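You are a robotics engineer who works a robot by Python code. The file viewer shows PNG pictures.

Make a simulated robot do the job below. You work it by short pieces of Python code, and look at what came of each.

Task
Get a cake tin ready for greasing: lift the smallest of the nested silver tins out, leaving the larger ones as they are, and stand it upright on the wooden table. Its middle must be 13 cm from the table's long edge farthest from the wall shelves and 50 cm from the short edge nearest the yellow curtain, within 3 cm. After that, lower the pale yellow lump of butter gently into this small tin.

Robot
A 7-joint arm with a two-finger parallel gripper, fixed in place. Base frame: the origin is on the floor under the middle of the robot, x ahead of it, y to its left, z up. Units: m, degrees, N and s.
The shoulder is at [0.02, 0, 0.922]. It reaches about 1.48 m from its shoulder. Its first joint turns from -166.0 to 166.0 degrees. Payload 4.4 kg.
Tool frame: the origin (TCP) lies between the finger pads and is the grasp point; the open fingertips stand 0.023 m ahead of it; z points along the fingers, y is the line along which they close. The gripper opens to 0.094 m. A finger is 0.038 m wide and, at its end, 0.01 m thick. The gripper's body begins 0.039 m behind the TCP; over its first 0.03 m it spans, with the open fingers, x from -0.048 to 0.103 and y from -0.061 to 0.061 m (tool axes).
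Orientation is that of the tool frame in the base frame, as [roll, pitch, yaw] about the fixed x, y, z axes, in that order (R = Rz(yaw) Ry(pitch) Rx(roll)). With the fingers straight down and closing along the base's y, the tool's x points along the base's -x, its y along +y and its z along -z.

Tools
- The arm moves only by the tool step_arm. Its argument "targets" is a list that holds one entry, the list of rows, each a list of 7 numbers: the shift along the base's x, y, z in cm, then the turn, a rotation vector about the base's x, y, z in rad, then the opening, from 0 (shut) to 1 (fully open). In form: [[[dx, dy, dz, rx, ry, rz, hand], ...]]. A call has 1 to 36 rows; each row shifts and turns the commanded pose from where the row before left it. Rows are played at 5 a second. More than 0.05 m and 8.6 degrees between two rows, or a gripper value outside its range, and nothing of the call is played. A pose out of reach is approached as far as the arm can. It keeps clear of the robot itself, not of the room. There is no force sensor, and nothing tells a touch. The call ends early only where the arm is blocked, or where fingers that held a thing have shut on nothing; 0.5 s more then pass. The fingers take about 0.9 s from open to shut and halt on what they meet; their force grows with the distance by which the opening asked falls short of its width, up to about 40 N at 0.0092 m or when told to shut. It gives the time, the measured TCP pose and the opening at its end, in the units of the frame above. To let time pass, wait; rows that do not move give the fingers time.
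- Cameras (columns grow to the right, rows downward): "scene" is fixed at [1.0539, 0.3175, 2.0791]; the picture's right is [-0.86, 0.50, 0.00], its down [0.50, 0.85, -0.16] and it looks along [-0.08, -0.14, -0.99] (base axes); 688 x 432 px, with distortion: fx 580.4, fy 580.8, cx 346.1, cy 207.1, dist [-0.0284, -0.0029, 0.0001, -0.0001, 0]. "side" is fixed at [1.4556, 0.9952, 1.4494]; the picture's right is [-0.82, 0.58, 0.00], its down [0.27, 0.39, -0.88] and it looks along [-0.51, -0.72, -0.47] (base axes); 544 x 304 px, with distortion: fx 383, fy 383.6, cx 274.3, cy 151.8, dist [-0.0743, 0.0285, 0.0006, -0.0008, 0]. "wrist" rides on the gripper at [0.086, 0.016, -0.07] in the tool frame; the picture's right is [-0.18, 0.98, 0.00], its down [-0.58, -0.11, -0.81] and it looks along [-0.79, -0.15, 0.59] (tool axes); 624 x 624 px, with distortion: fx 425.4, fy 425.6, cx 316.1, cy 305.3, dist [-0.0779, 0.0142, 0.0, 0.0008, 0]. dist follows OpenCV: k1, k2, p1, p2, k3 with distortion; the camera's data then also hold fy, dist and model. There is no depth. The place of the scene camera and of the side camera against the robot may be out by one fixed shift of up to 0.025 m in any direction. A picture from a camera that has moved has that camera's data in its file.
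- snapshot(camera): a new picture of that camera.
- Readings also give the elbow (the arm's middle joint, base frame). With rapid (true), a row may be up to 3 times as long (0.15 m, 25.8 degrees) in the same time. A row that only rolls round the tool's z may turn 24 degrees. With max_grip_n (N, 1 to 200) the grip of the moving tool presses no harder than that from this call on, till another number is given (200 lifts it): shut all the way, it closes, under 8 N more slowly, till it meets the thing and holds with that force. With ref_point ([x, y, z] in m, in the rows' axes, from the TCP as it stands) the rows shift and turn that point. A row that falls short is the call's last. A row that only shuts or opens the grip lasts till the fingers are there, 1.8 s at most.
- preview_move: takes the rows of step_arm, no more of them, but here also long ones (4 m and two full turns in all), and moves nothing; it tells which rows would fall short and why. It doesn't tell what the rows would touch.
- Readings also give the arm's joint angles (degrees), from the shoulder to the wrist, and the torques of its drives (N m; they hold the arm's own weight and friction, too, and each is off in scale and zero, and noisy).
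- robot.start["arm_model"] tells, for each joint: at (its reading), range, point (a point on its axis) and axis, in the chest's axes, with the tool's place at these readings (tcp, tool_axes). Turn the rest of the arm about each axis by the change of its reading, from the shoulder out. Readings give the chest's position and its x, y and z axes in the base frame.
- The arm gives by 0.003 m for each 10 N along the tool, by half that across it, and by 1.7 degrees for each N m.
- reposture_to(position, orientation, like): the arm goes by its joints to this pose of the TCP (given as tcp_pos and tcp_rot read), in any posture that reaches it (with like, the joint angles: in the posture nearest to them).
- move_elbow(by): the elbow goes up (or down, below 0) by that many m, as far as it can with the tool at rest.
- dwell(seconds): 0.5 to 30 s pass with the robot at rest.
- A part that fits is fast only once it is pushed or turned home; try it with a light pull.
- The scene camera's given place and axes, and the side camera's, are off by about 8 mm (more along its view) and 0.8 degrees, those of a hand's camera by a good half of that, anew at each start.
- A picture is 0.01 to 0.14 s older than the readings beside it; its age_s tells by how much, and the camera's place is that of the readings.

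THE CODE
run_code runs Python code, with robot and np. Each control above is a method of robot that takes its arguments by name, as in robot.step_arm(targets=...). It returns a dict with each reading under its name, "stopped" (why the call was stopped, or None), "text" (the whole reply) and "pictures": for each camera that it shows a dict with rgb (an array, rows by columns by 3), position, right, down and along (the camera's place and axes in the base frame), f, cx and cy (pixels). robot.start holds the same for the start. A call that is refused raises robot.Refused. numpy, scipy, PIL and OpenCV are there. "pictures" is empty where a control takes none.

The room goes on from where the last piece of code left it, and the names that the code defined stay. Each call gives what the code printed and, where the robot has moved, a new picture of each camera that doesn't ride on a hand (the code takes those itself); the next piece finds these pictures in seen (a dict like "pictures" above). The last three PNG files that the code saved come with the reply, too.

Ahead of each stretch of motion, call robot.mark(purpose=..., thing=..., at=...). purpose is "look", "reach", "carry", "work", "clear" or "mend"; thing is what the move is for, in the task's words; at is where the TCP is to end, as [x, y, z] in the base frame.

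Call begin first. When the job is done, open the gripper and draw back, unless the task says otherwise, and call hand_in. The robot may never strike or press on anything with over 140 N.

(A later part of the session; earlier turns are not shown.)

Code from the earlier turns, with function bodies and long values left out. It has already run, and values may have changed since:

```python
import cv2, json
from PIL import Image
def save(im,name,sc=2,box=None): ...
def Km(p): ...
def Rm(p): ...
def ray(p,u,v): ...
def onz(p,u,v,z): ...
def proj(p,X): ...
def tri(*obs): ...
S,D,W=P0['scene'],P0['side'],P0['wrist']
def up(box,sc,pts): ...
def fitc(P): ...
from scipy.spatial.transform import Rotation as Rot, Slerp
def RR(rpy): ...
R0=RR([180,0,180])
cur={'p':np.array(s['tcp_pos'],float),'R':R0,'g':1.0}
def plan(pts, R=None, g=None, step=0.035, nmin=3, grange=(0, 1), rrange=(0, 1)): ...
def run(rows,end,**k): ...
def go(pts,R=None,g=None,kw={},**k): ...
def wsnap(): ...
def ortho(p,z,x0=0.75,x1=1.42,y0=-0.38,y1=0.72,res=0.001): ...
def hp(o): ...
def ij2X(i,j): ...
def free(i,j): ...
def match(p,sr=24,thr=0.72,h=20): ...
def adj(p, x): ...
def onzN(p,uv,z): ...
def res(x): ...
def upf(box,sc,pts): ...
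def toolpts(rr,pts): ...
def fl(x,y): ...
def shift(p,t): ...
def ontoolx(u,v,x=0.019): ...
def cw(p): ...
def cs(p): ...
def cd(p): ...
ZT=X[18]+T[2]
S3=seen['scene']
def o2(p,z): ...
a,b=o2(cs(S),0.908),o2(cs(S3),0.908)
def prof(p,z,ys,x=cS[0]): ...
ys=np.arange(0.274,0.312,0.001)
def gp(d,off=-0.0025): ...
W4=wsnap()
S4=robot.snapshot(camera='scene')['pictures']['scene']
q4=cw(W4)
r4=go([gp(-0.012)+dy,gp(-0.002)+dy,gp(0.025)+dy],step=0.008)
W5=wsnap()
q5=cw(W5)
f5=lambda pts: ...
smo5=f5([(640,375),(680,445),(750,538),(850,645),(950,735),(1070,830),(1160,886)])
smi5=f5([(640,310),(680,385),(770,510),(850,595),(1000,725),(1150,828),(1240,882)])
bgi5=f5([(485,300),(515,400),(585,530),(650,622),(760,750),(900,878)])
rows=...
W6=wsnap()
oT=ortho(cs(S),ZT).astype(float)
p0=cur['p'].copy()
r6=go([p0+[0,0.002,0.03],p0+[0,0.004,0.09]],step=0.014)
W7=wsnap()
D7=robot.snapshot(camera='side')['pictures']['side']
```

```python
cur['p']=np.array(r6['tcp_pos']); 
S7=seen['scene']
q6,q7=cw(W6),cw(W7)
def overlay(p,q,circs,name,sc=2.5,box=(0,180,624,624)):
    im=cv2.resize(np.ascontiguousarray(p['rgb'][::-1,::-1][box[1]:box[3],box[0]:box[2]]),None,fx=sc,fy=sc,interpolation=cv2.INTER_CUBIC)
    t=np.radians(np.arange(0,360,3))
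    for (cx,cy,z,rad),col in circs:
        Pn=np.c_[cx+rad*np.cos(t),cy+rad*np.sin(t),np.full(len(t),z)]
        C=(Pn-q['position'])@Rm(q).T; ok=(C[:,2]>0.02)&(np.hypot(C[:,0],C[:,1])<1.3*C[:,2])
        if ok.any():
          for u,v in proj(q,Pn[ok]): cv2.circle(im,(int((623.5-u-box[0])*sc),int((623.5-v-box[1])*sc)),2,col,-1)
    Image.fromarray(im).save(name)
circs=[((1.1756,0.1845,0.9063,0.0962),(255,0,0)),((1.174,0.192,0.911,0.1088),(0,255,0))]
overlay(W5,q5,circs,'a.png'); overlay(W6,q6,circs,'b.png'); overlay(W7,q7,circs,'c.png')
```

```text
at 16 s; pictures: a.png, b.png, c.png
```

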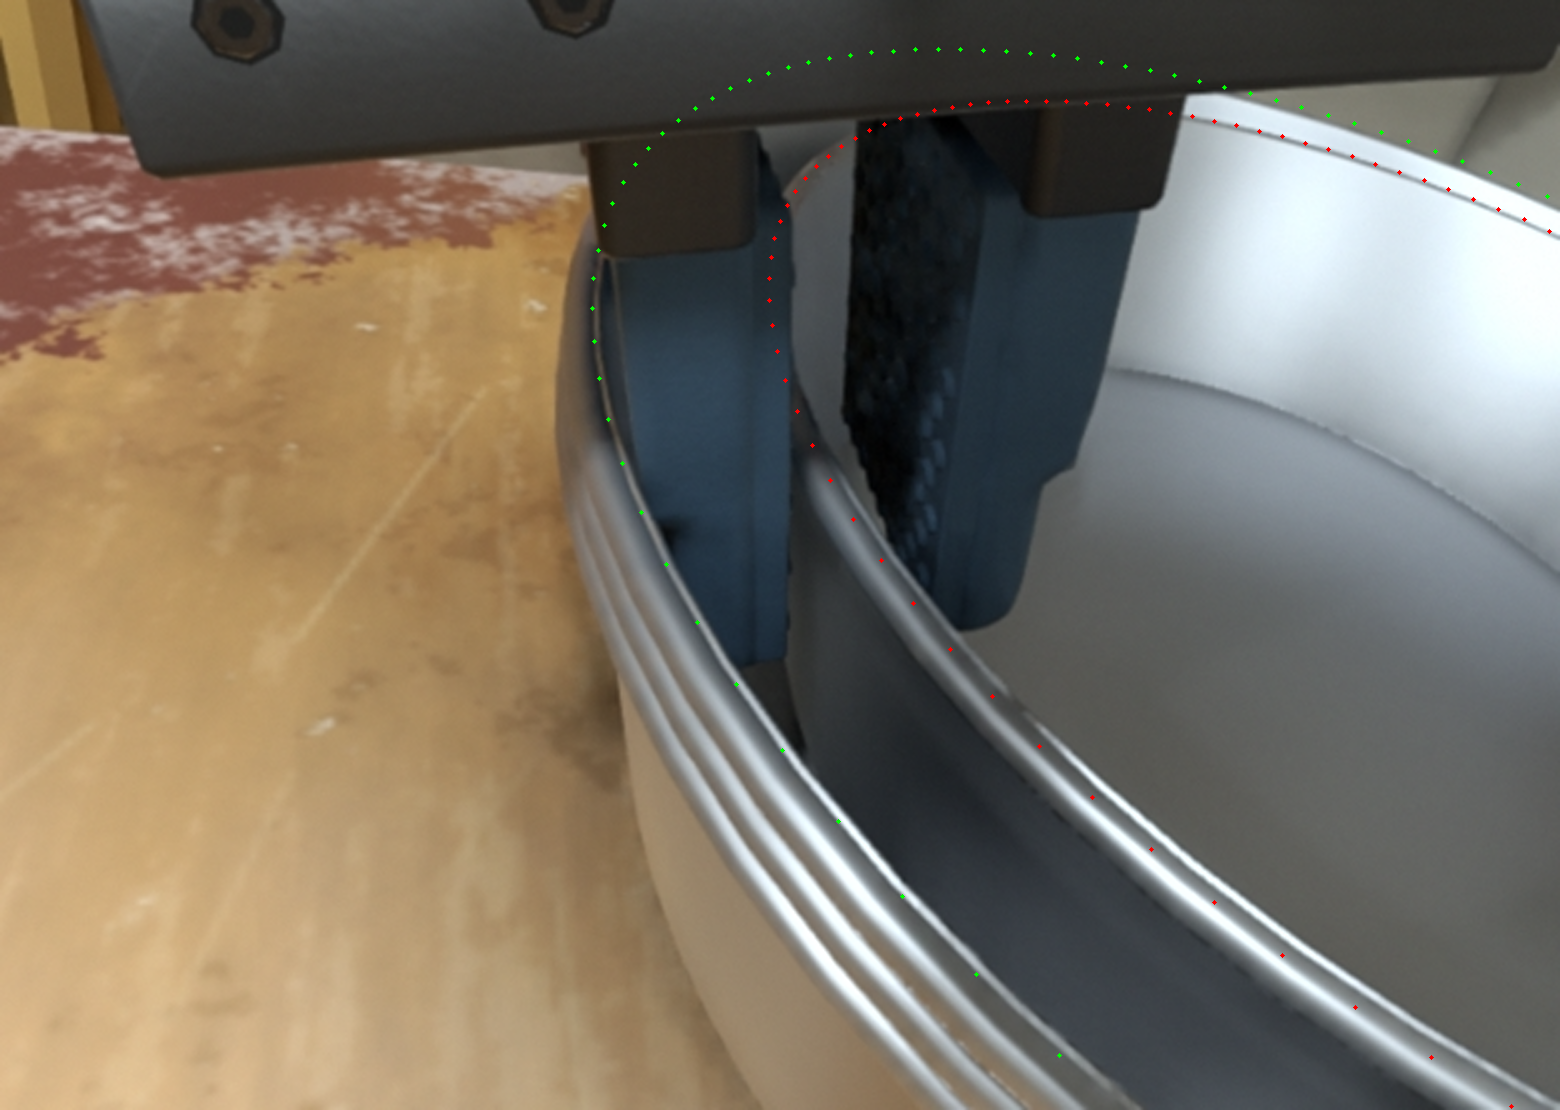

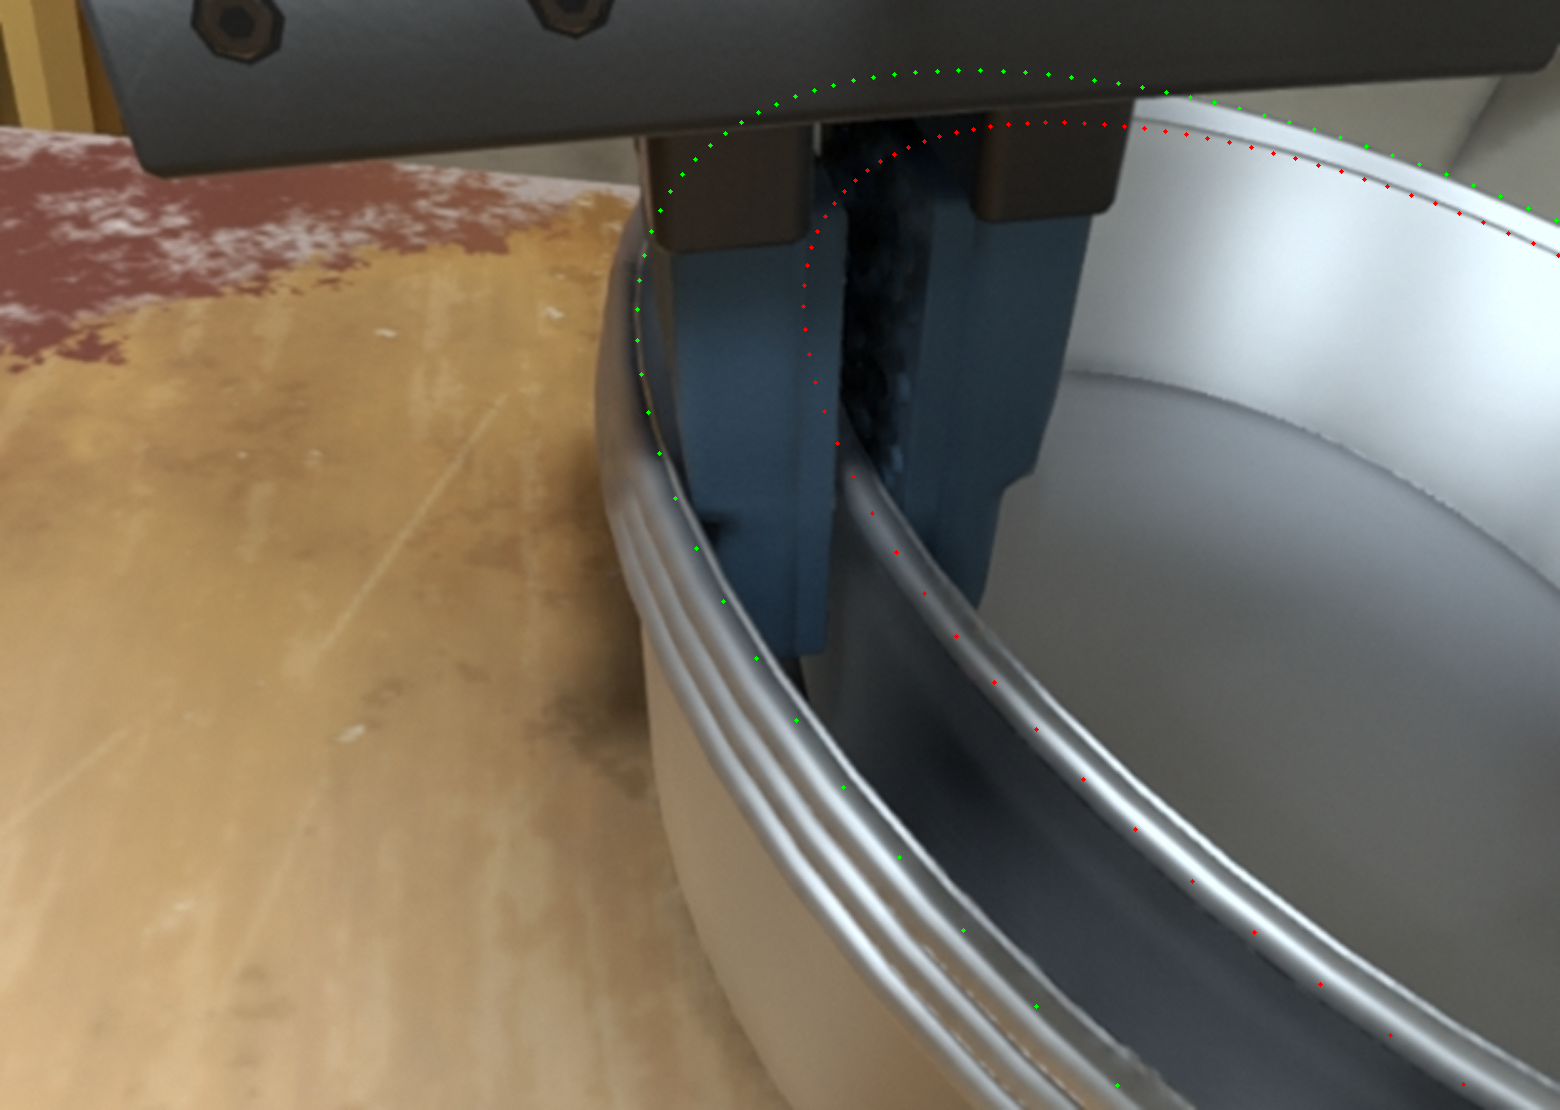

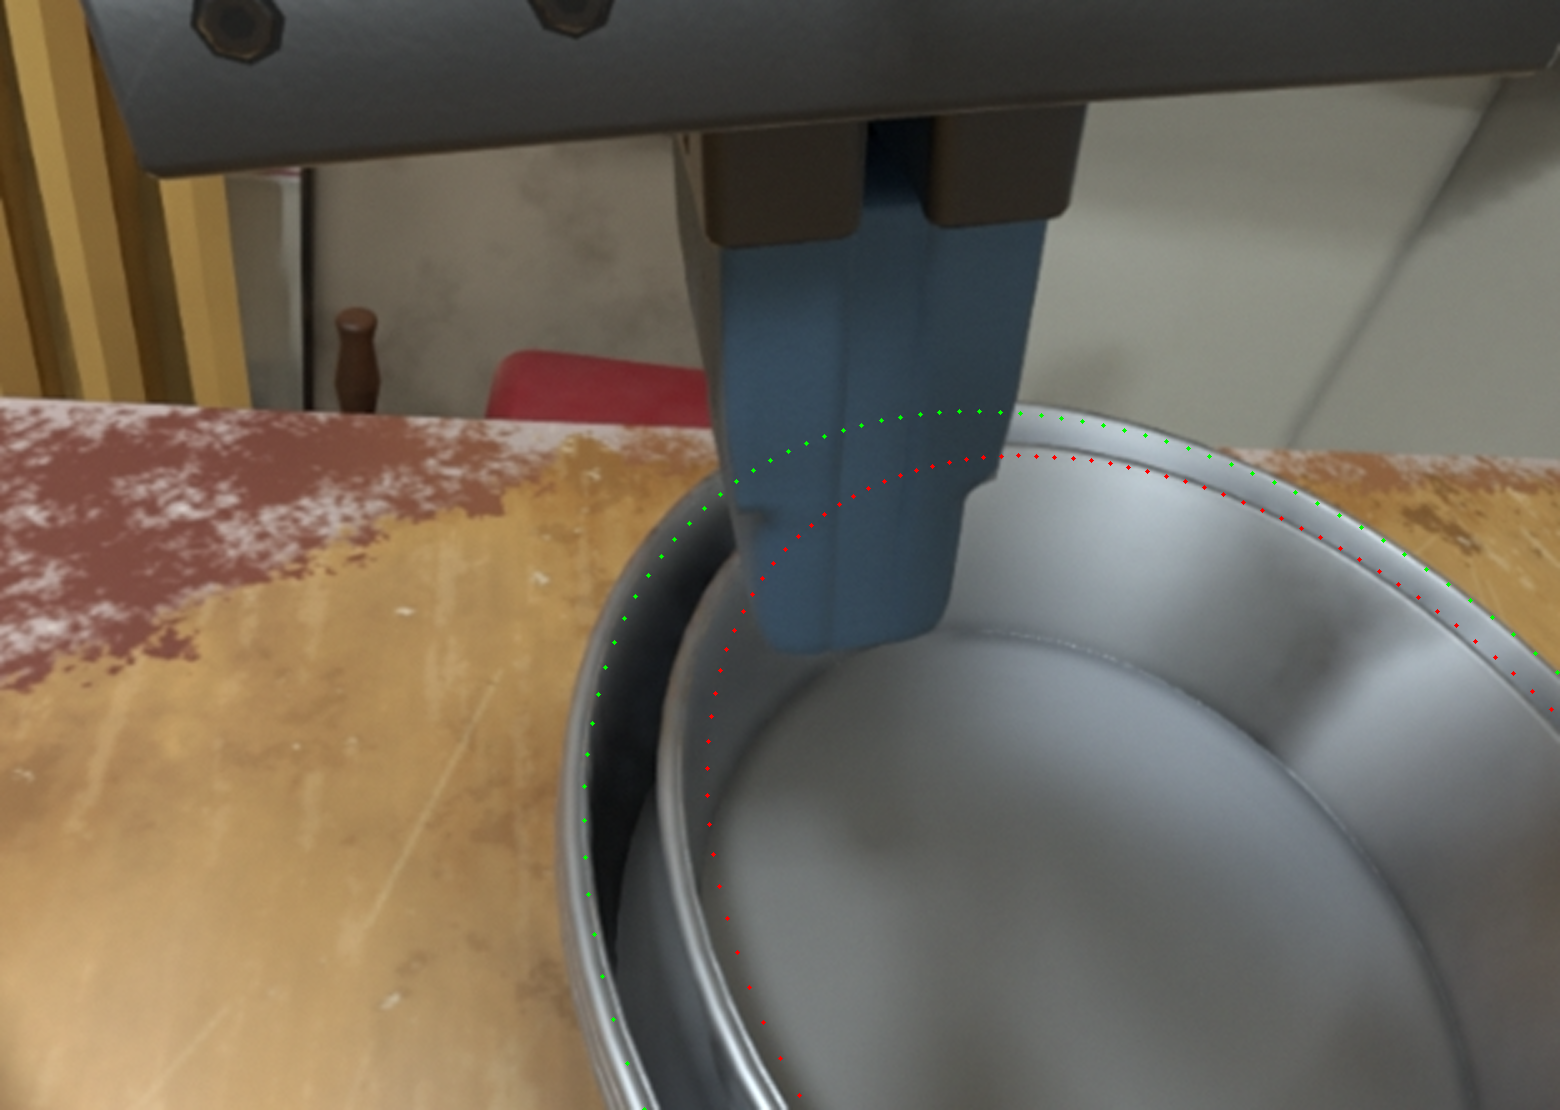

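```python
def enh(im,g=0.6): return (255*(im/255.)**g).astype(np.uint8)
save(enh(W4['rgb'][::-1,::-1]),'a.png',5,(240,340,480,624))
save(enh(W7['rgb'][::-1,::-1]),'b.png',5,(200,360,400,624))
sm7=[fl(*t) for t in [(725,573),(685,650),(670,760),(680,880),(715,990),(770,1100),(1050,449),(1200,487),(1350,565),(1480,663),(1550,732)]]
bg7=[fl(*t) for t in [(700,497),(640,560),(595,650),(577,800),(590,950),(645,1100),(1050,409),(1200,448),(1350,522),(1480,610)]]
for z in (0.903,0.905,0.907,0.909,0.911): print(z,fitc(onzN(q7,sm7,z)),fitc(onzN(q7,bg7,z)))
bt7=[fl(*t) for t in [(990,632),(1100,653),(1200,702),(1280,762),(1380,885),(1440,1000),(1468,1100),(810,675),(760,720),(715,800)]]
for z in (0.85,0.852,0.854): print(z,fitc(onzN(q7,bt7,z)))
save(np.hstack([a,o2(cs(S7),0.908)]),'c.png',1)
```

```text
0.903 [1.1814 0.1884 0.0974 0.0003] [1.1824 0.187  0.1139 0.0004]
0.905 [1.1802 0.1901 0.0962 0.0003] [1.1812 0.1887 0.1124 0.0004]
0.907 [1.1791 0.1918 0.0949 0.0003] [1.1801 0.1904 0.1109 0.0004]
0.909 [1.178  0.1934 0.0937 0.0003] [1.1789 0.1921 0.1095 0.0004]
0.911 [1.1768 0.1951 0.0924 0.0003] [1.1778 0.1938 0.108  0.0004]
0.85 [1.1809 0.1892 0.0837 0.0004]
0.852 [1.1801 0.1905 0.0829 0.0004]
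0.854 [1.1792 0.1917 0.0821 0.0004]
at 16 s; pictures: a.png, b.png, c.png
```

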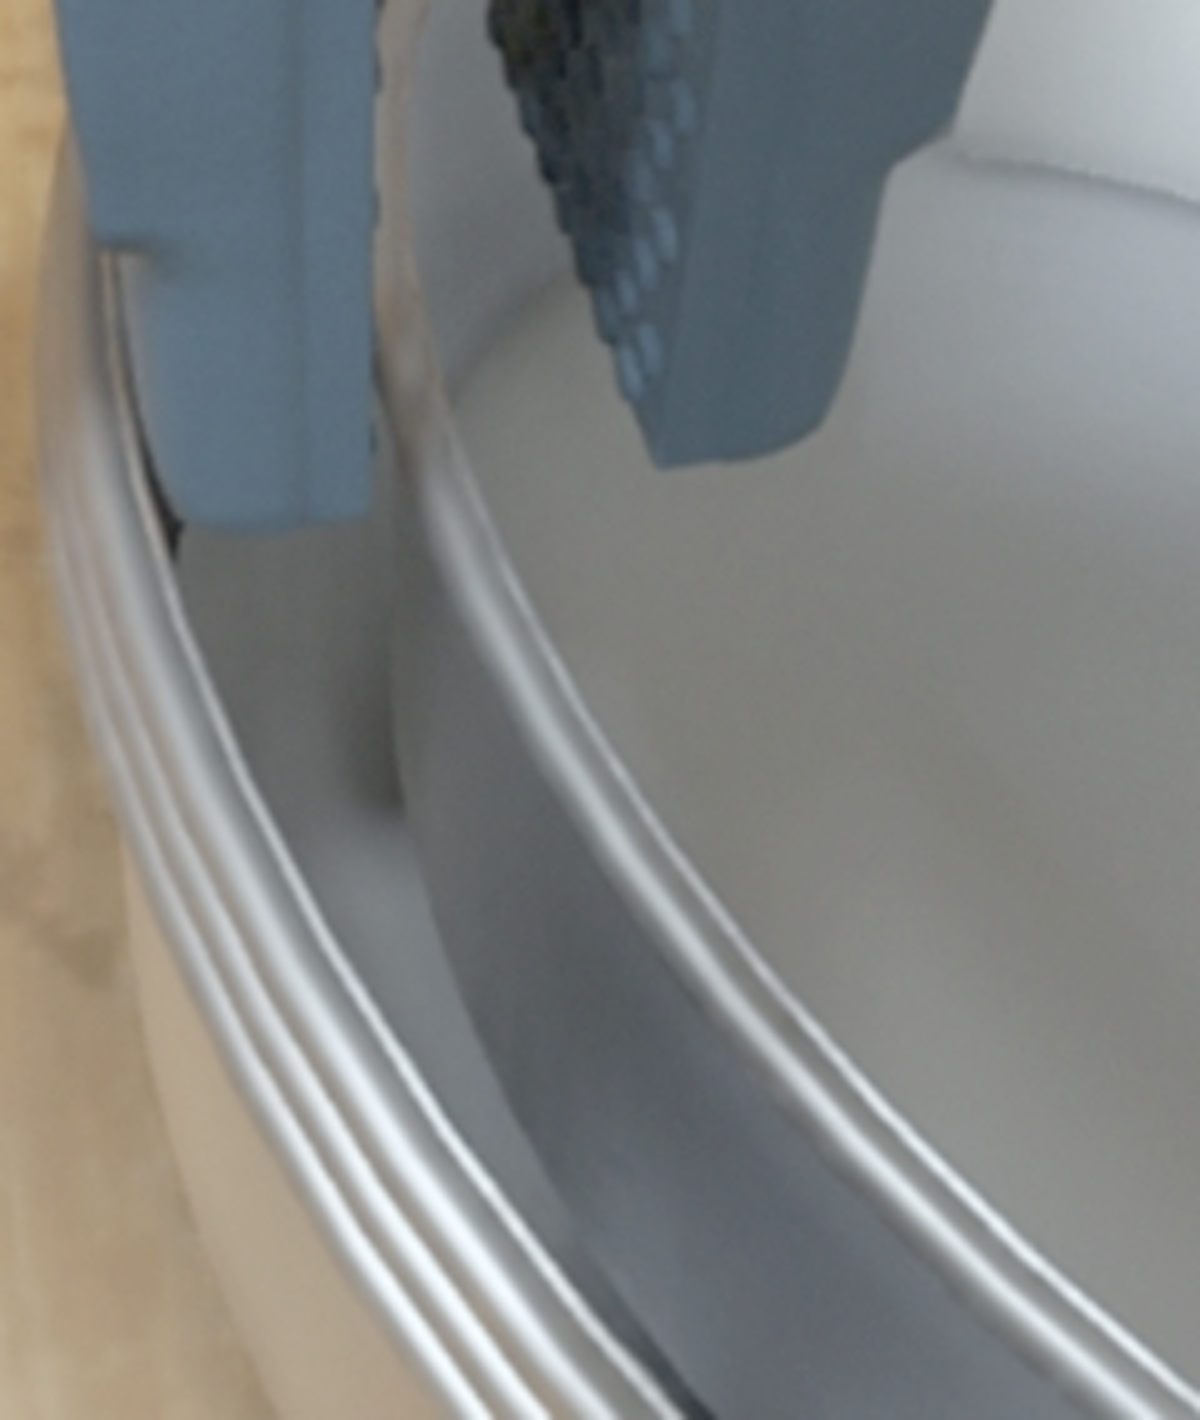

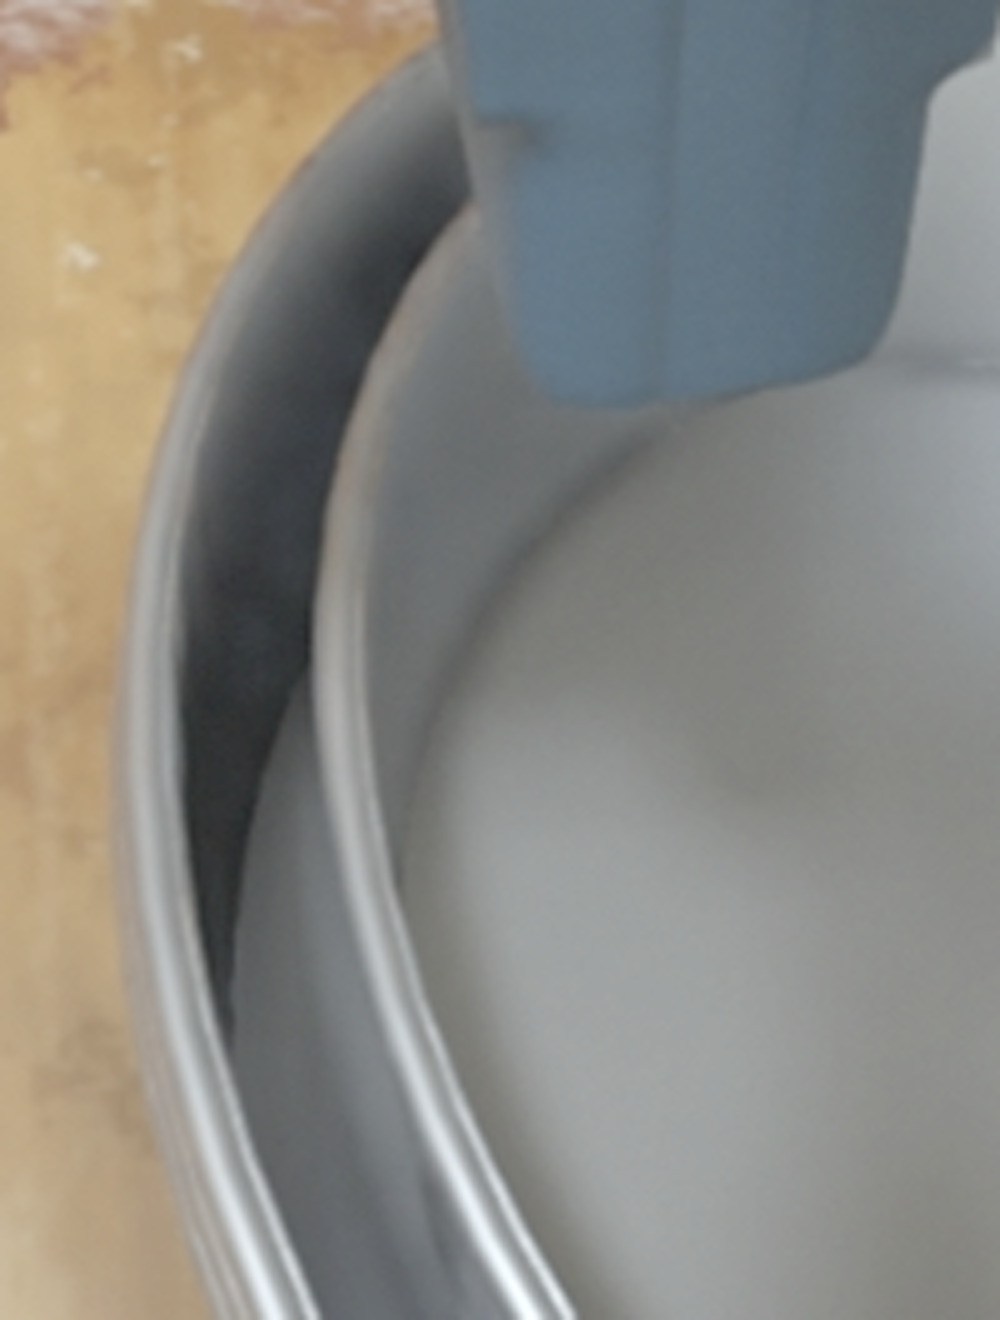

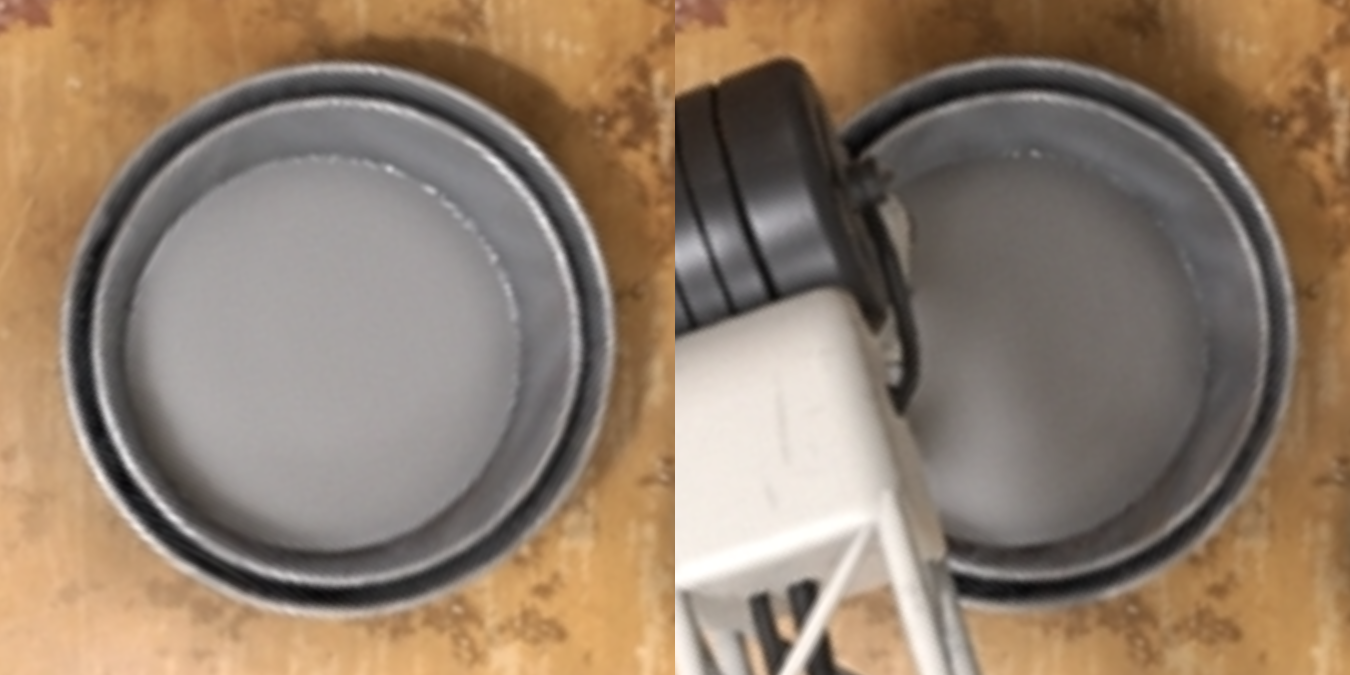

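```python
robot.mark(purpose='mend',thing='smallest silver tin',at=[1.177,0.1175,0.904])
ra,ea=plan([(1.177,0.19,0.985),(1.177,0.16,0.904),(1.177,0.131,0.904)],g=0.15,step=0.028,grange=(0,0.3))
keep=dict(cur); cur.update(ea)
rb,eb=plan([(1.177,0.1175,0.904)],step=0.004); cur.update(keep)
r7=run(ra+rb,eb)
S8=robot.snapshot(camera='scene')['pictures']['scene']; save(np.hstack([b,o2(cs(S8),0.908)]),'b.png',1)
for y,u,v in zip(ys,prof(cs(S3),0.908,ys),prof(cs(S8),0.908,ys,1.176)): print(round(y,3),int(u),int(v))
W8=wsnap(); save(W8['rgb'][::-1,::-1],'a.png',2,(0,180,624,624))
```

```text
14 rows; cmd [1.177  0.1175 0.904 ] [-168.    0.  180.]
clock: 19.4
tcp_pos: [1.1776, 0.1178, 0.9021]
tcp_rot: [-168.0, 0.0, 179.9]
finger_gap: 0.0127
joint angles: [-7.6, 49.4, 10.3, 52.9, -12.7, 69.6, 12.3]
joint torques: [0.78, -85.27, -54.17, -18.54, -0.12, -0.03, 0.17]
elbow: [0.5886, 0.0774, 1.2725]
joints allow a turn about the tool's z of: [160.0, -180.0]
chest position: [-0.0008, 0.0002, 0.9224]
chest axes: [[1.0, 0.0001, 0.0], [-0.0001, 1.0, 0.0], [0.0, 0.0, 1.0]]
0.274 66 61
0.275 74 70
0.276 82 79
0.277 95 88
0.278 119 103
0.279 149 130
0.28 159 155
0.281 137 152
0.282 100 119
0.283 71 82
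0.284 60 62
0.285 60 57
0.286 63 59
0.287 63 61
0.288 59 59
0.289 52 55
0.29 45 51
0.291 43 48
0.292 44 48
0.293 44 47
0.294 44 47
0.295 45 47
0.296 50 50
0.297 64 55
0.298 88 68
0.299 121 95
0.3 153 129
0.301 170 156
0.302 163 161
0.303 146 149
0.304 137 138
0.305 137 137
0.306 139 138
0.307 141 140
0.308 143 142
0.309 144 143
0.31 145 144
0.311 146 145
at 19 s; pictures: scene, side, b.png, a.png
```

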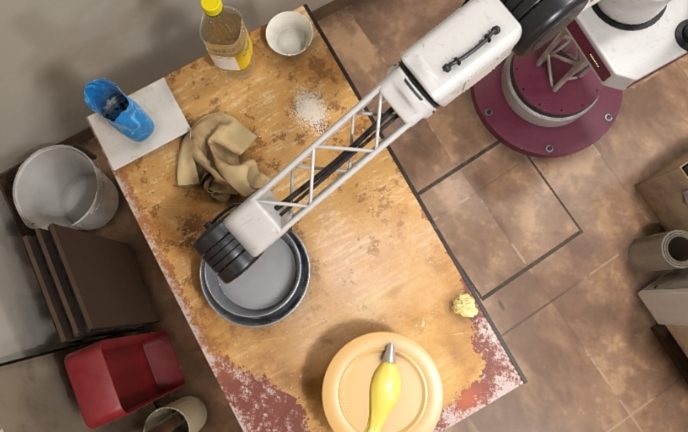

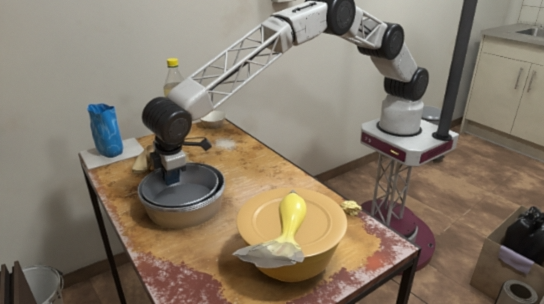

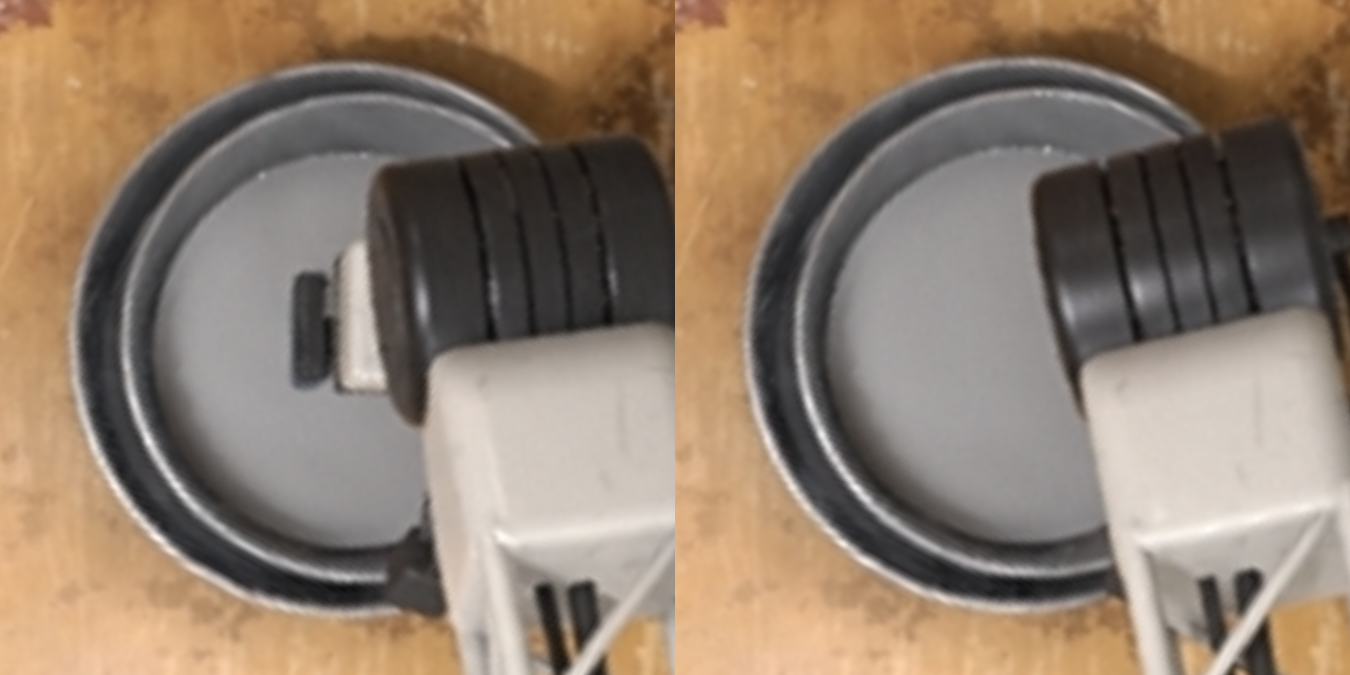

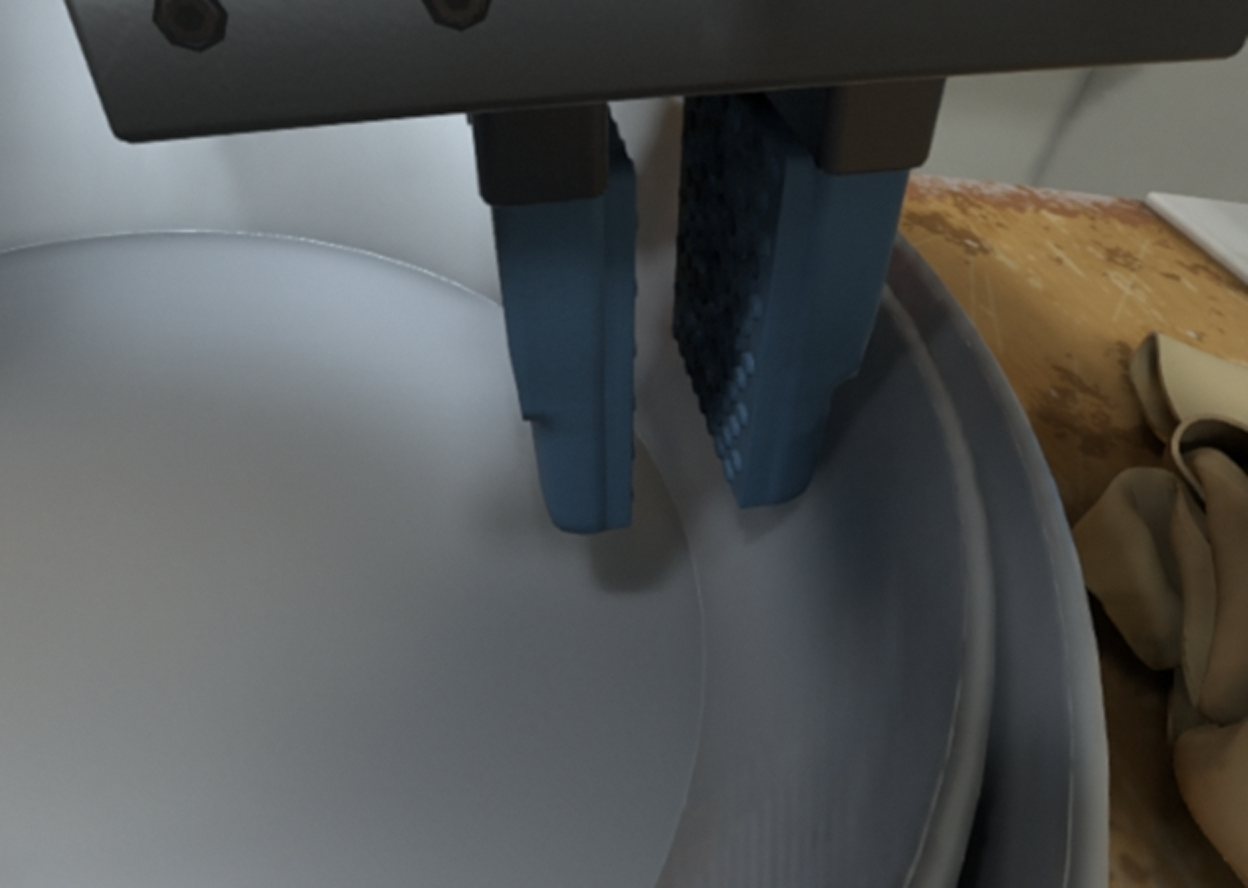

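```python
q8=cw(W8)
print(onzN(q8,f5([(995,600),(985,750),(975,460)]),0.905),onzN(q8,f5([(1075,720),(1060,540),(1070,850)]),0.911))
Rg=Rot.from_euler('x',-14.5,degrees=True)*R0
yt,zt=Rg.apply([0,1,0]),Rg.apply([0,0,1])
B=np.array([1.1765,0.2824,0.905])
def gp(d,c): return B+yt*(c-0.00635)+zt*(d-0.023)
robot.mark(purpose='mend',thing='smallest silver tin',at=list(gp(0.022,0)))
ra,ea=plan([(1.177,0.18,0.965),(1.1765,0.297,0.995),gp(-0.017,0.002)],R=Rg,step=0.028)
keep=dict(cur); cur.update(ea)
rb,eb=plan([gp(0.008,0.002),gp(0.0205,0.0003)],step=0.007); cur.update(keep)
r8=run(ra+rb,eb)
W9=wsnap(); overlay(W9,cw(W9),[((1.1775,0.185,0.905,0.0962),(255,0,0)),((1.176,0.1932,0.910,0.1088),(0,255,0))],'a.png')
```

```text
[[1.1305 0.0993 0.905 ]
 [1.118  0.1079 0.905 ]
 [1.1471 0.0915 0.905 ]] [[1.1167 0.1041 0.911 ]
 [1.1321 0.0946 0.911 ]
 [1.1088 0.1102 0.911 ]]
18 rows; cmd [1.1765 0.2772 0.9089] [-165.5    0.   180. ]
clock: 23.3
tcp_pos: [1.177, 0.281, 0.9177]
tcp_rot: [-166.0, 0.4, -179.9]
finger_gap: 0.0133
joint angles: [-15.6, 53.6, 8.2, 46.7, -14.1, 75.5, 19.6]
joint torques: [5.91, -67.66, -39.54, -11.72, -0.58, 0.31, 0.25]
elbow: [0.5936, 0.1606, 1.2393]
joints allow a turn about the tool's z of: [150.0, -190.0]
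chest position: [-0.0009, 0.0002, 0.9224]
chest axes: [[1.0, 0.0, 0.0002], [0.0, 1.0, 0.0], [-0.0002, 0.0, 1.0]]
at 23 s; pictures: scene, side, a.png
```

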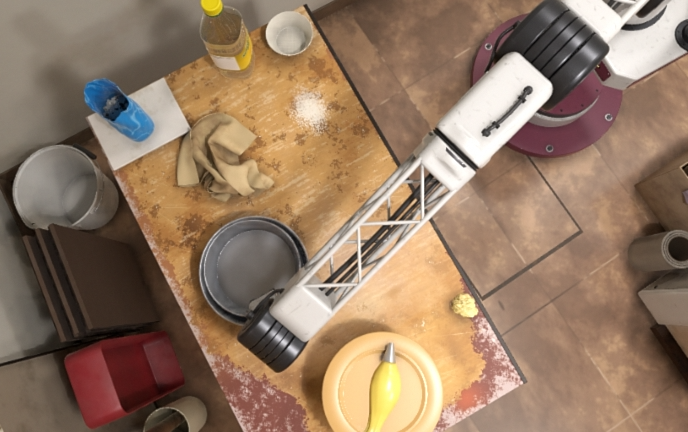

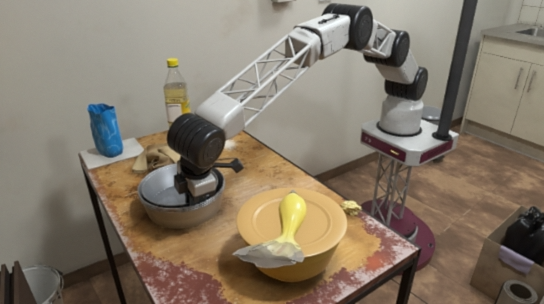

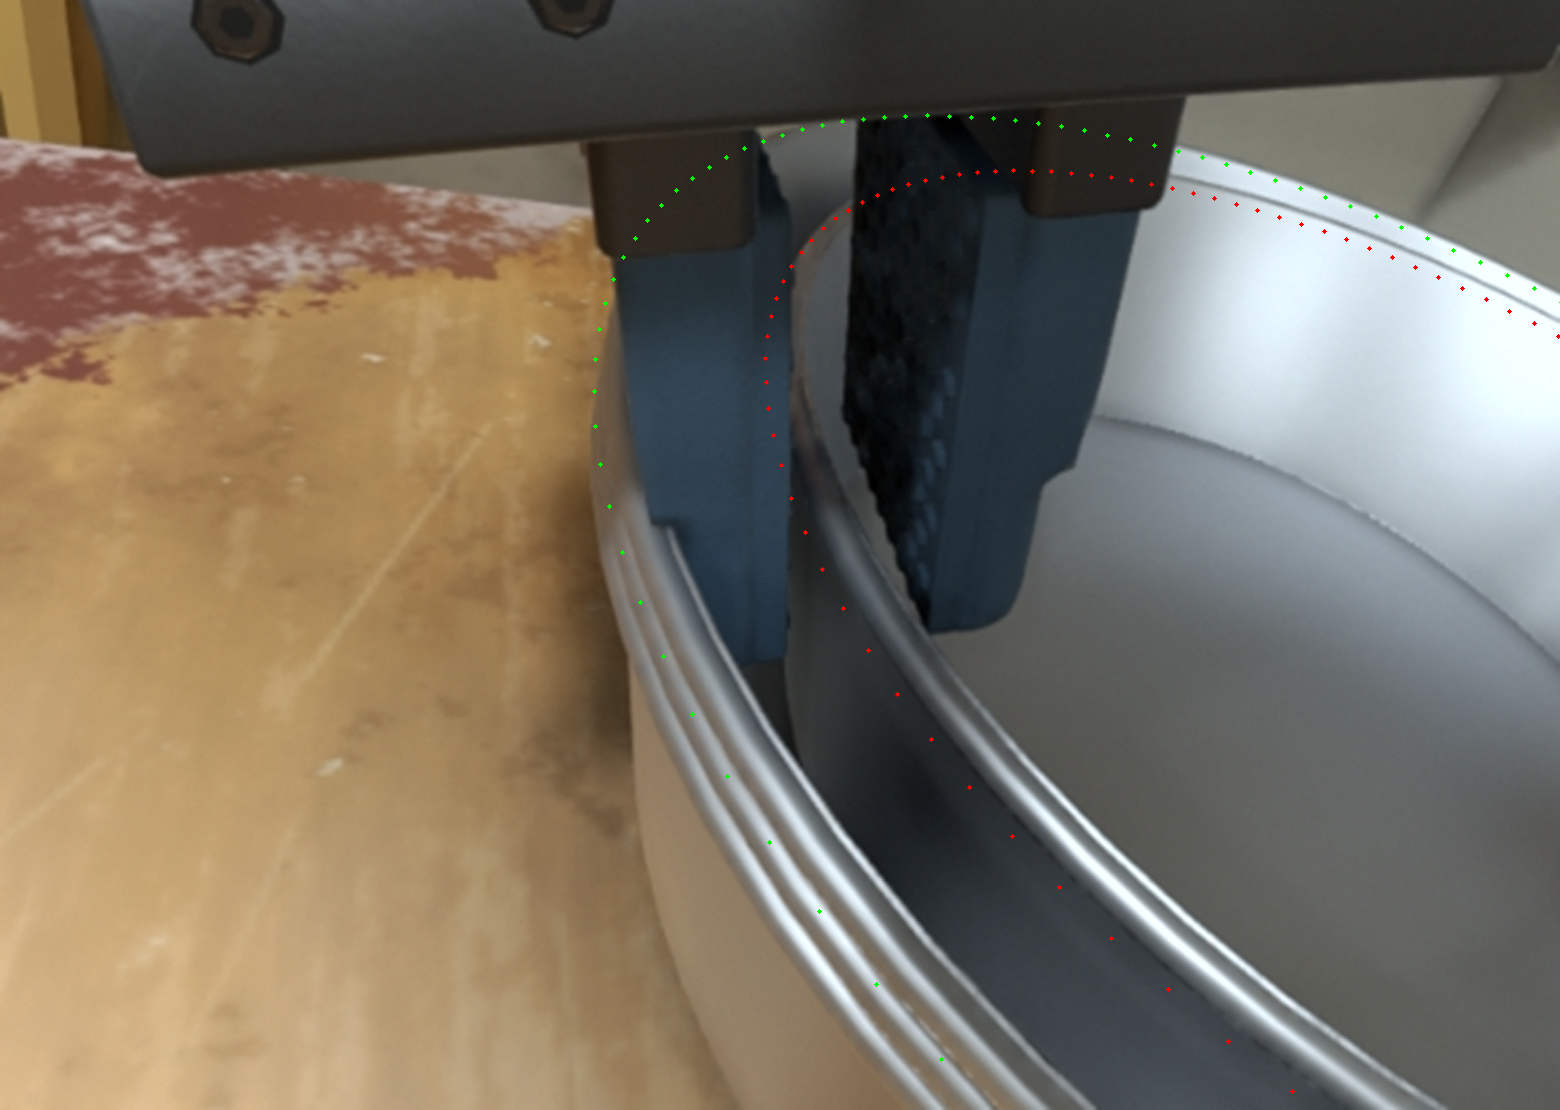

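```python
q9=cw(W9)
save(enh(W9['rgb'][::-1,::-1]),'a.png',6,(220,260,420,500))
save(enh(W5['rgb'][::-1,::-1]),'b.png',6,(220,260,420,500))
smi9=[fl(*t) for t in [(806,390),(845,500),(925,635),(1000,730),(1100,835),(1250,968),(1440,1107)]]
bgi9=[fl(*t) for t in [(674,532),(742,668),(800,765),(900,898),(1000,1012),(1095,1107)]]
for nm,pts,z in (('small inner',smi9,0.9065),('big inner',bgi9,0.911)):
    Pn=onzN(q9,pts,z); print(nm,fitc(Pn)); print(Pn)
for pt in [(0,0.00665,0.023),(0,0.00665,0.011),(0,0.00665,0.001),(0,0.0195,0.001)]: print(pt,toolpts(r8,pt))
# table specks as a check of the pose readings
for nm,q,pts in (('W4',q4,[(415,443),(566,416),(400,838)]),('W5',q5,[(366,326),(535,306),(321,726)]),('W6',q6,[(386,333),(552,313),(352,733)]),('W7',q7,[(404,611),(540,577),(391,1000)]),('W9',q9,[(372,357),(540,341),(331,766)])):
    print(nm,onzN(q,[fl(*t) for t in pts],ZT)[:,:2].ravel())
save(np.hstack([o2(cs(S4),0.908),o2(cs(seen['scene']),0.908)]),'c.png',1)
```

```text
small inner [1.1803 0.1796 0.0969 0.0001]
[[1.1895 0.276  0.9065]
 [1.1708 0.2759 0.9065]
 [1.1531 0.2726 0.9065]
 [1.1427 0.2689 0.9065]
 [1.1326 0.2638 0.9065]
 [1.1211 0.2561 0.9065]
 [1.11   0.2463 0.9065]]
big inner [1.1798 0.1826 0.115  0.0001]
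[[1.1607 0.2961 0.911 ]
 [1.1459 0.2923 0.911 ]
 [1.1371 0.2894 0.911 ]
 [1.1266 0.2846 0.911 ]
 [1.1187 0.2801 0.911 ]
 [1.1126 0.2759 0.911 ]]
(0, 0.00665, 0.023) [1.1772 0.2819 0.8938]
(0, 0.00665, 0.011) [1.1771 0.2848 0.9054]
(0, 0.00665, 0.001) [1.177  0.2872 0.9151]
(0, 0.0195, 0.001) [1.177  0.2997 0.912 ]
W4 [1.2803 0.3338 1.292  0.2997 1.1857 0.3299]
W5 [1.2784 0.3337 1.2895 0.2997 1.184  0.3296]
W6 [1.2802 0.3342 1.2916 0.3    1.1852 0.3299]
W7 [1.282  0.3337 1.2939 0.2993 1.1868 0.3295]
W9 [1.2814 0.3323 1.2925 0.2975 1.1857 0.328 ]
at 23 s; pictures: a.png, b.png, c.png
```

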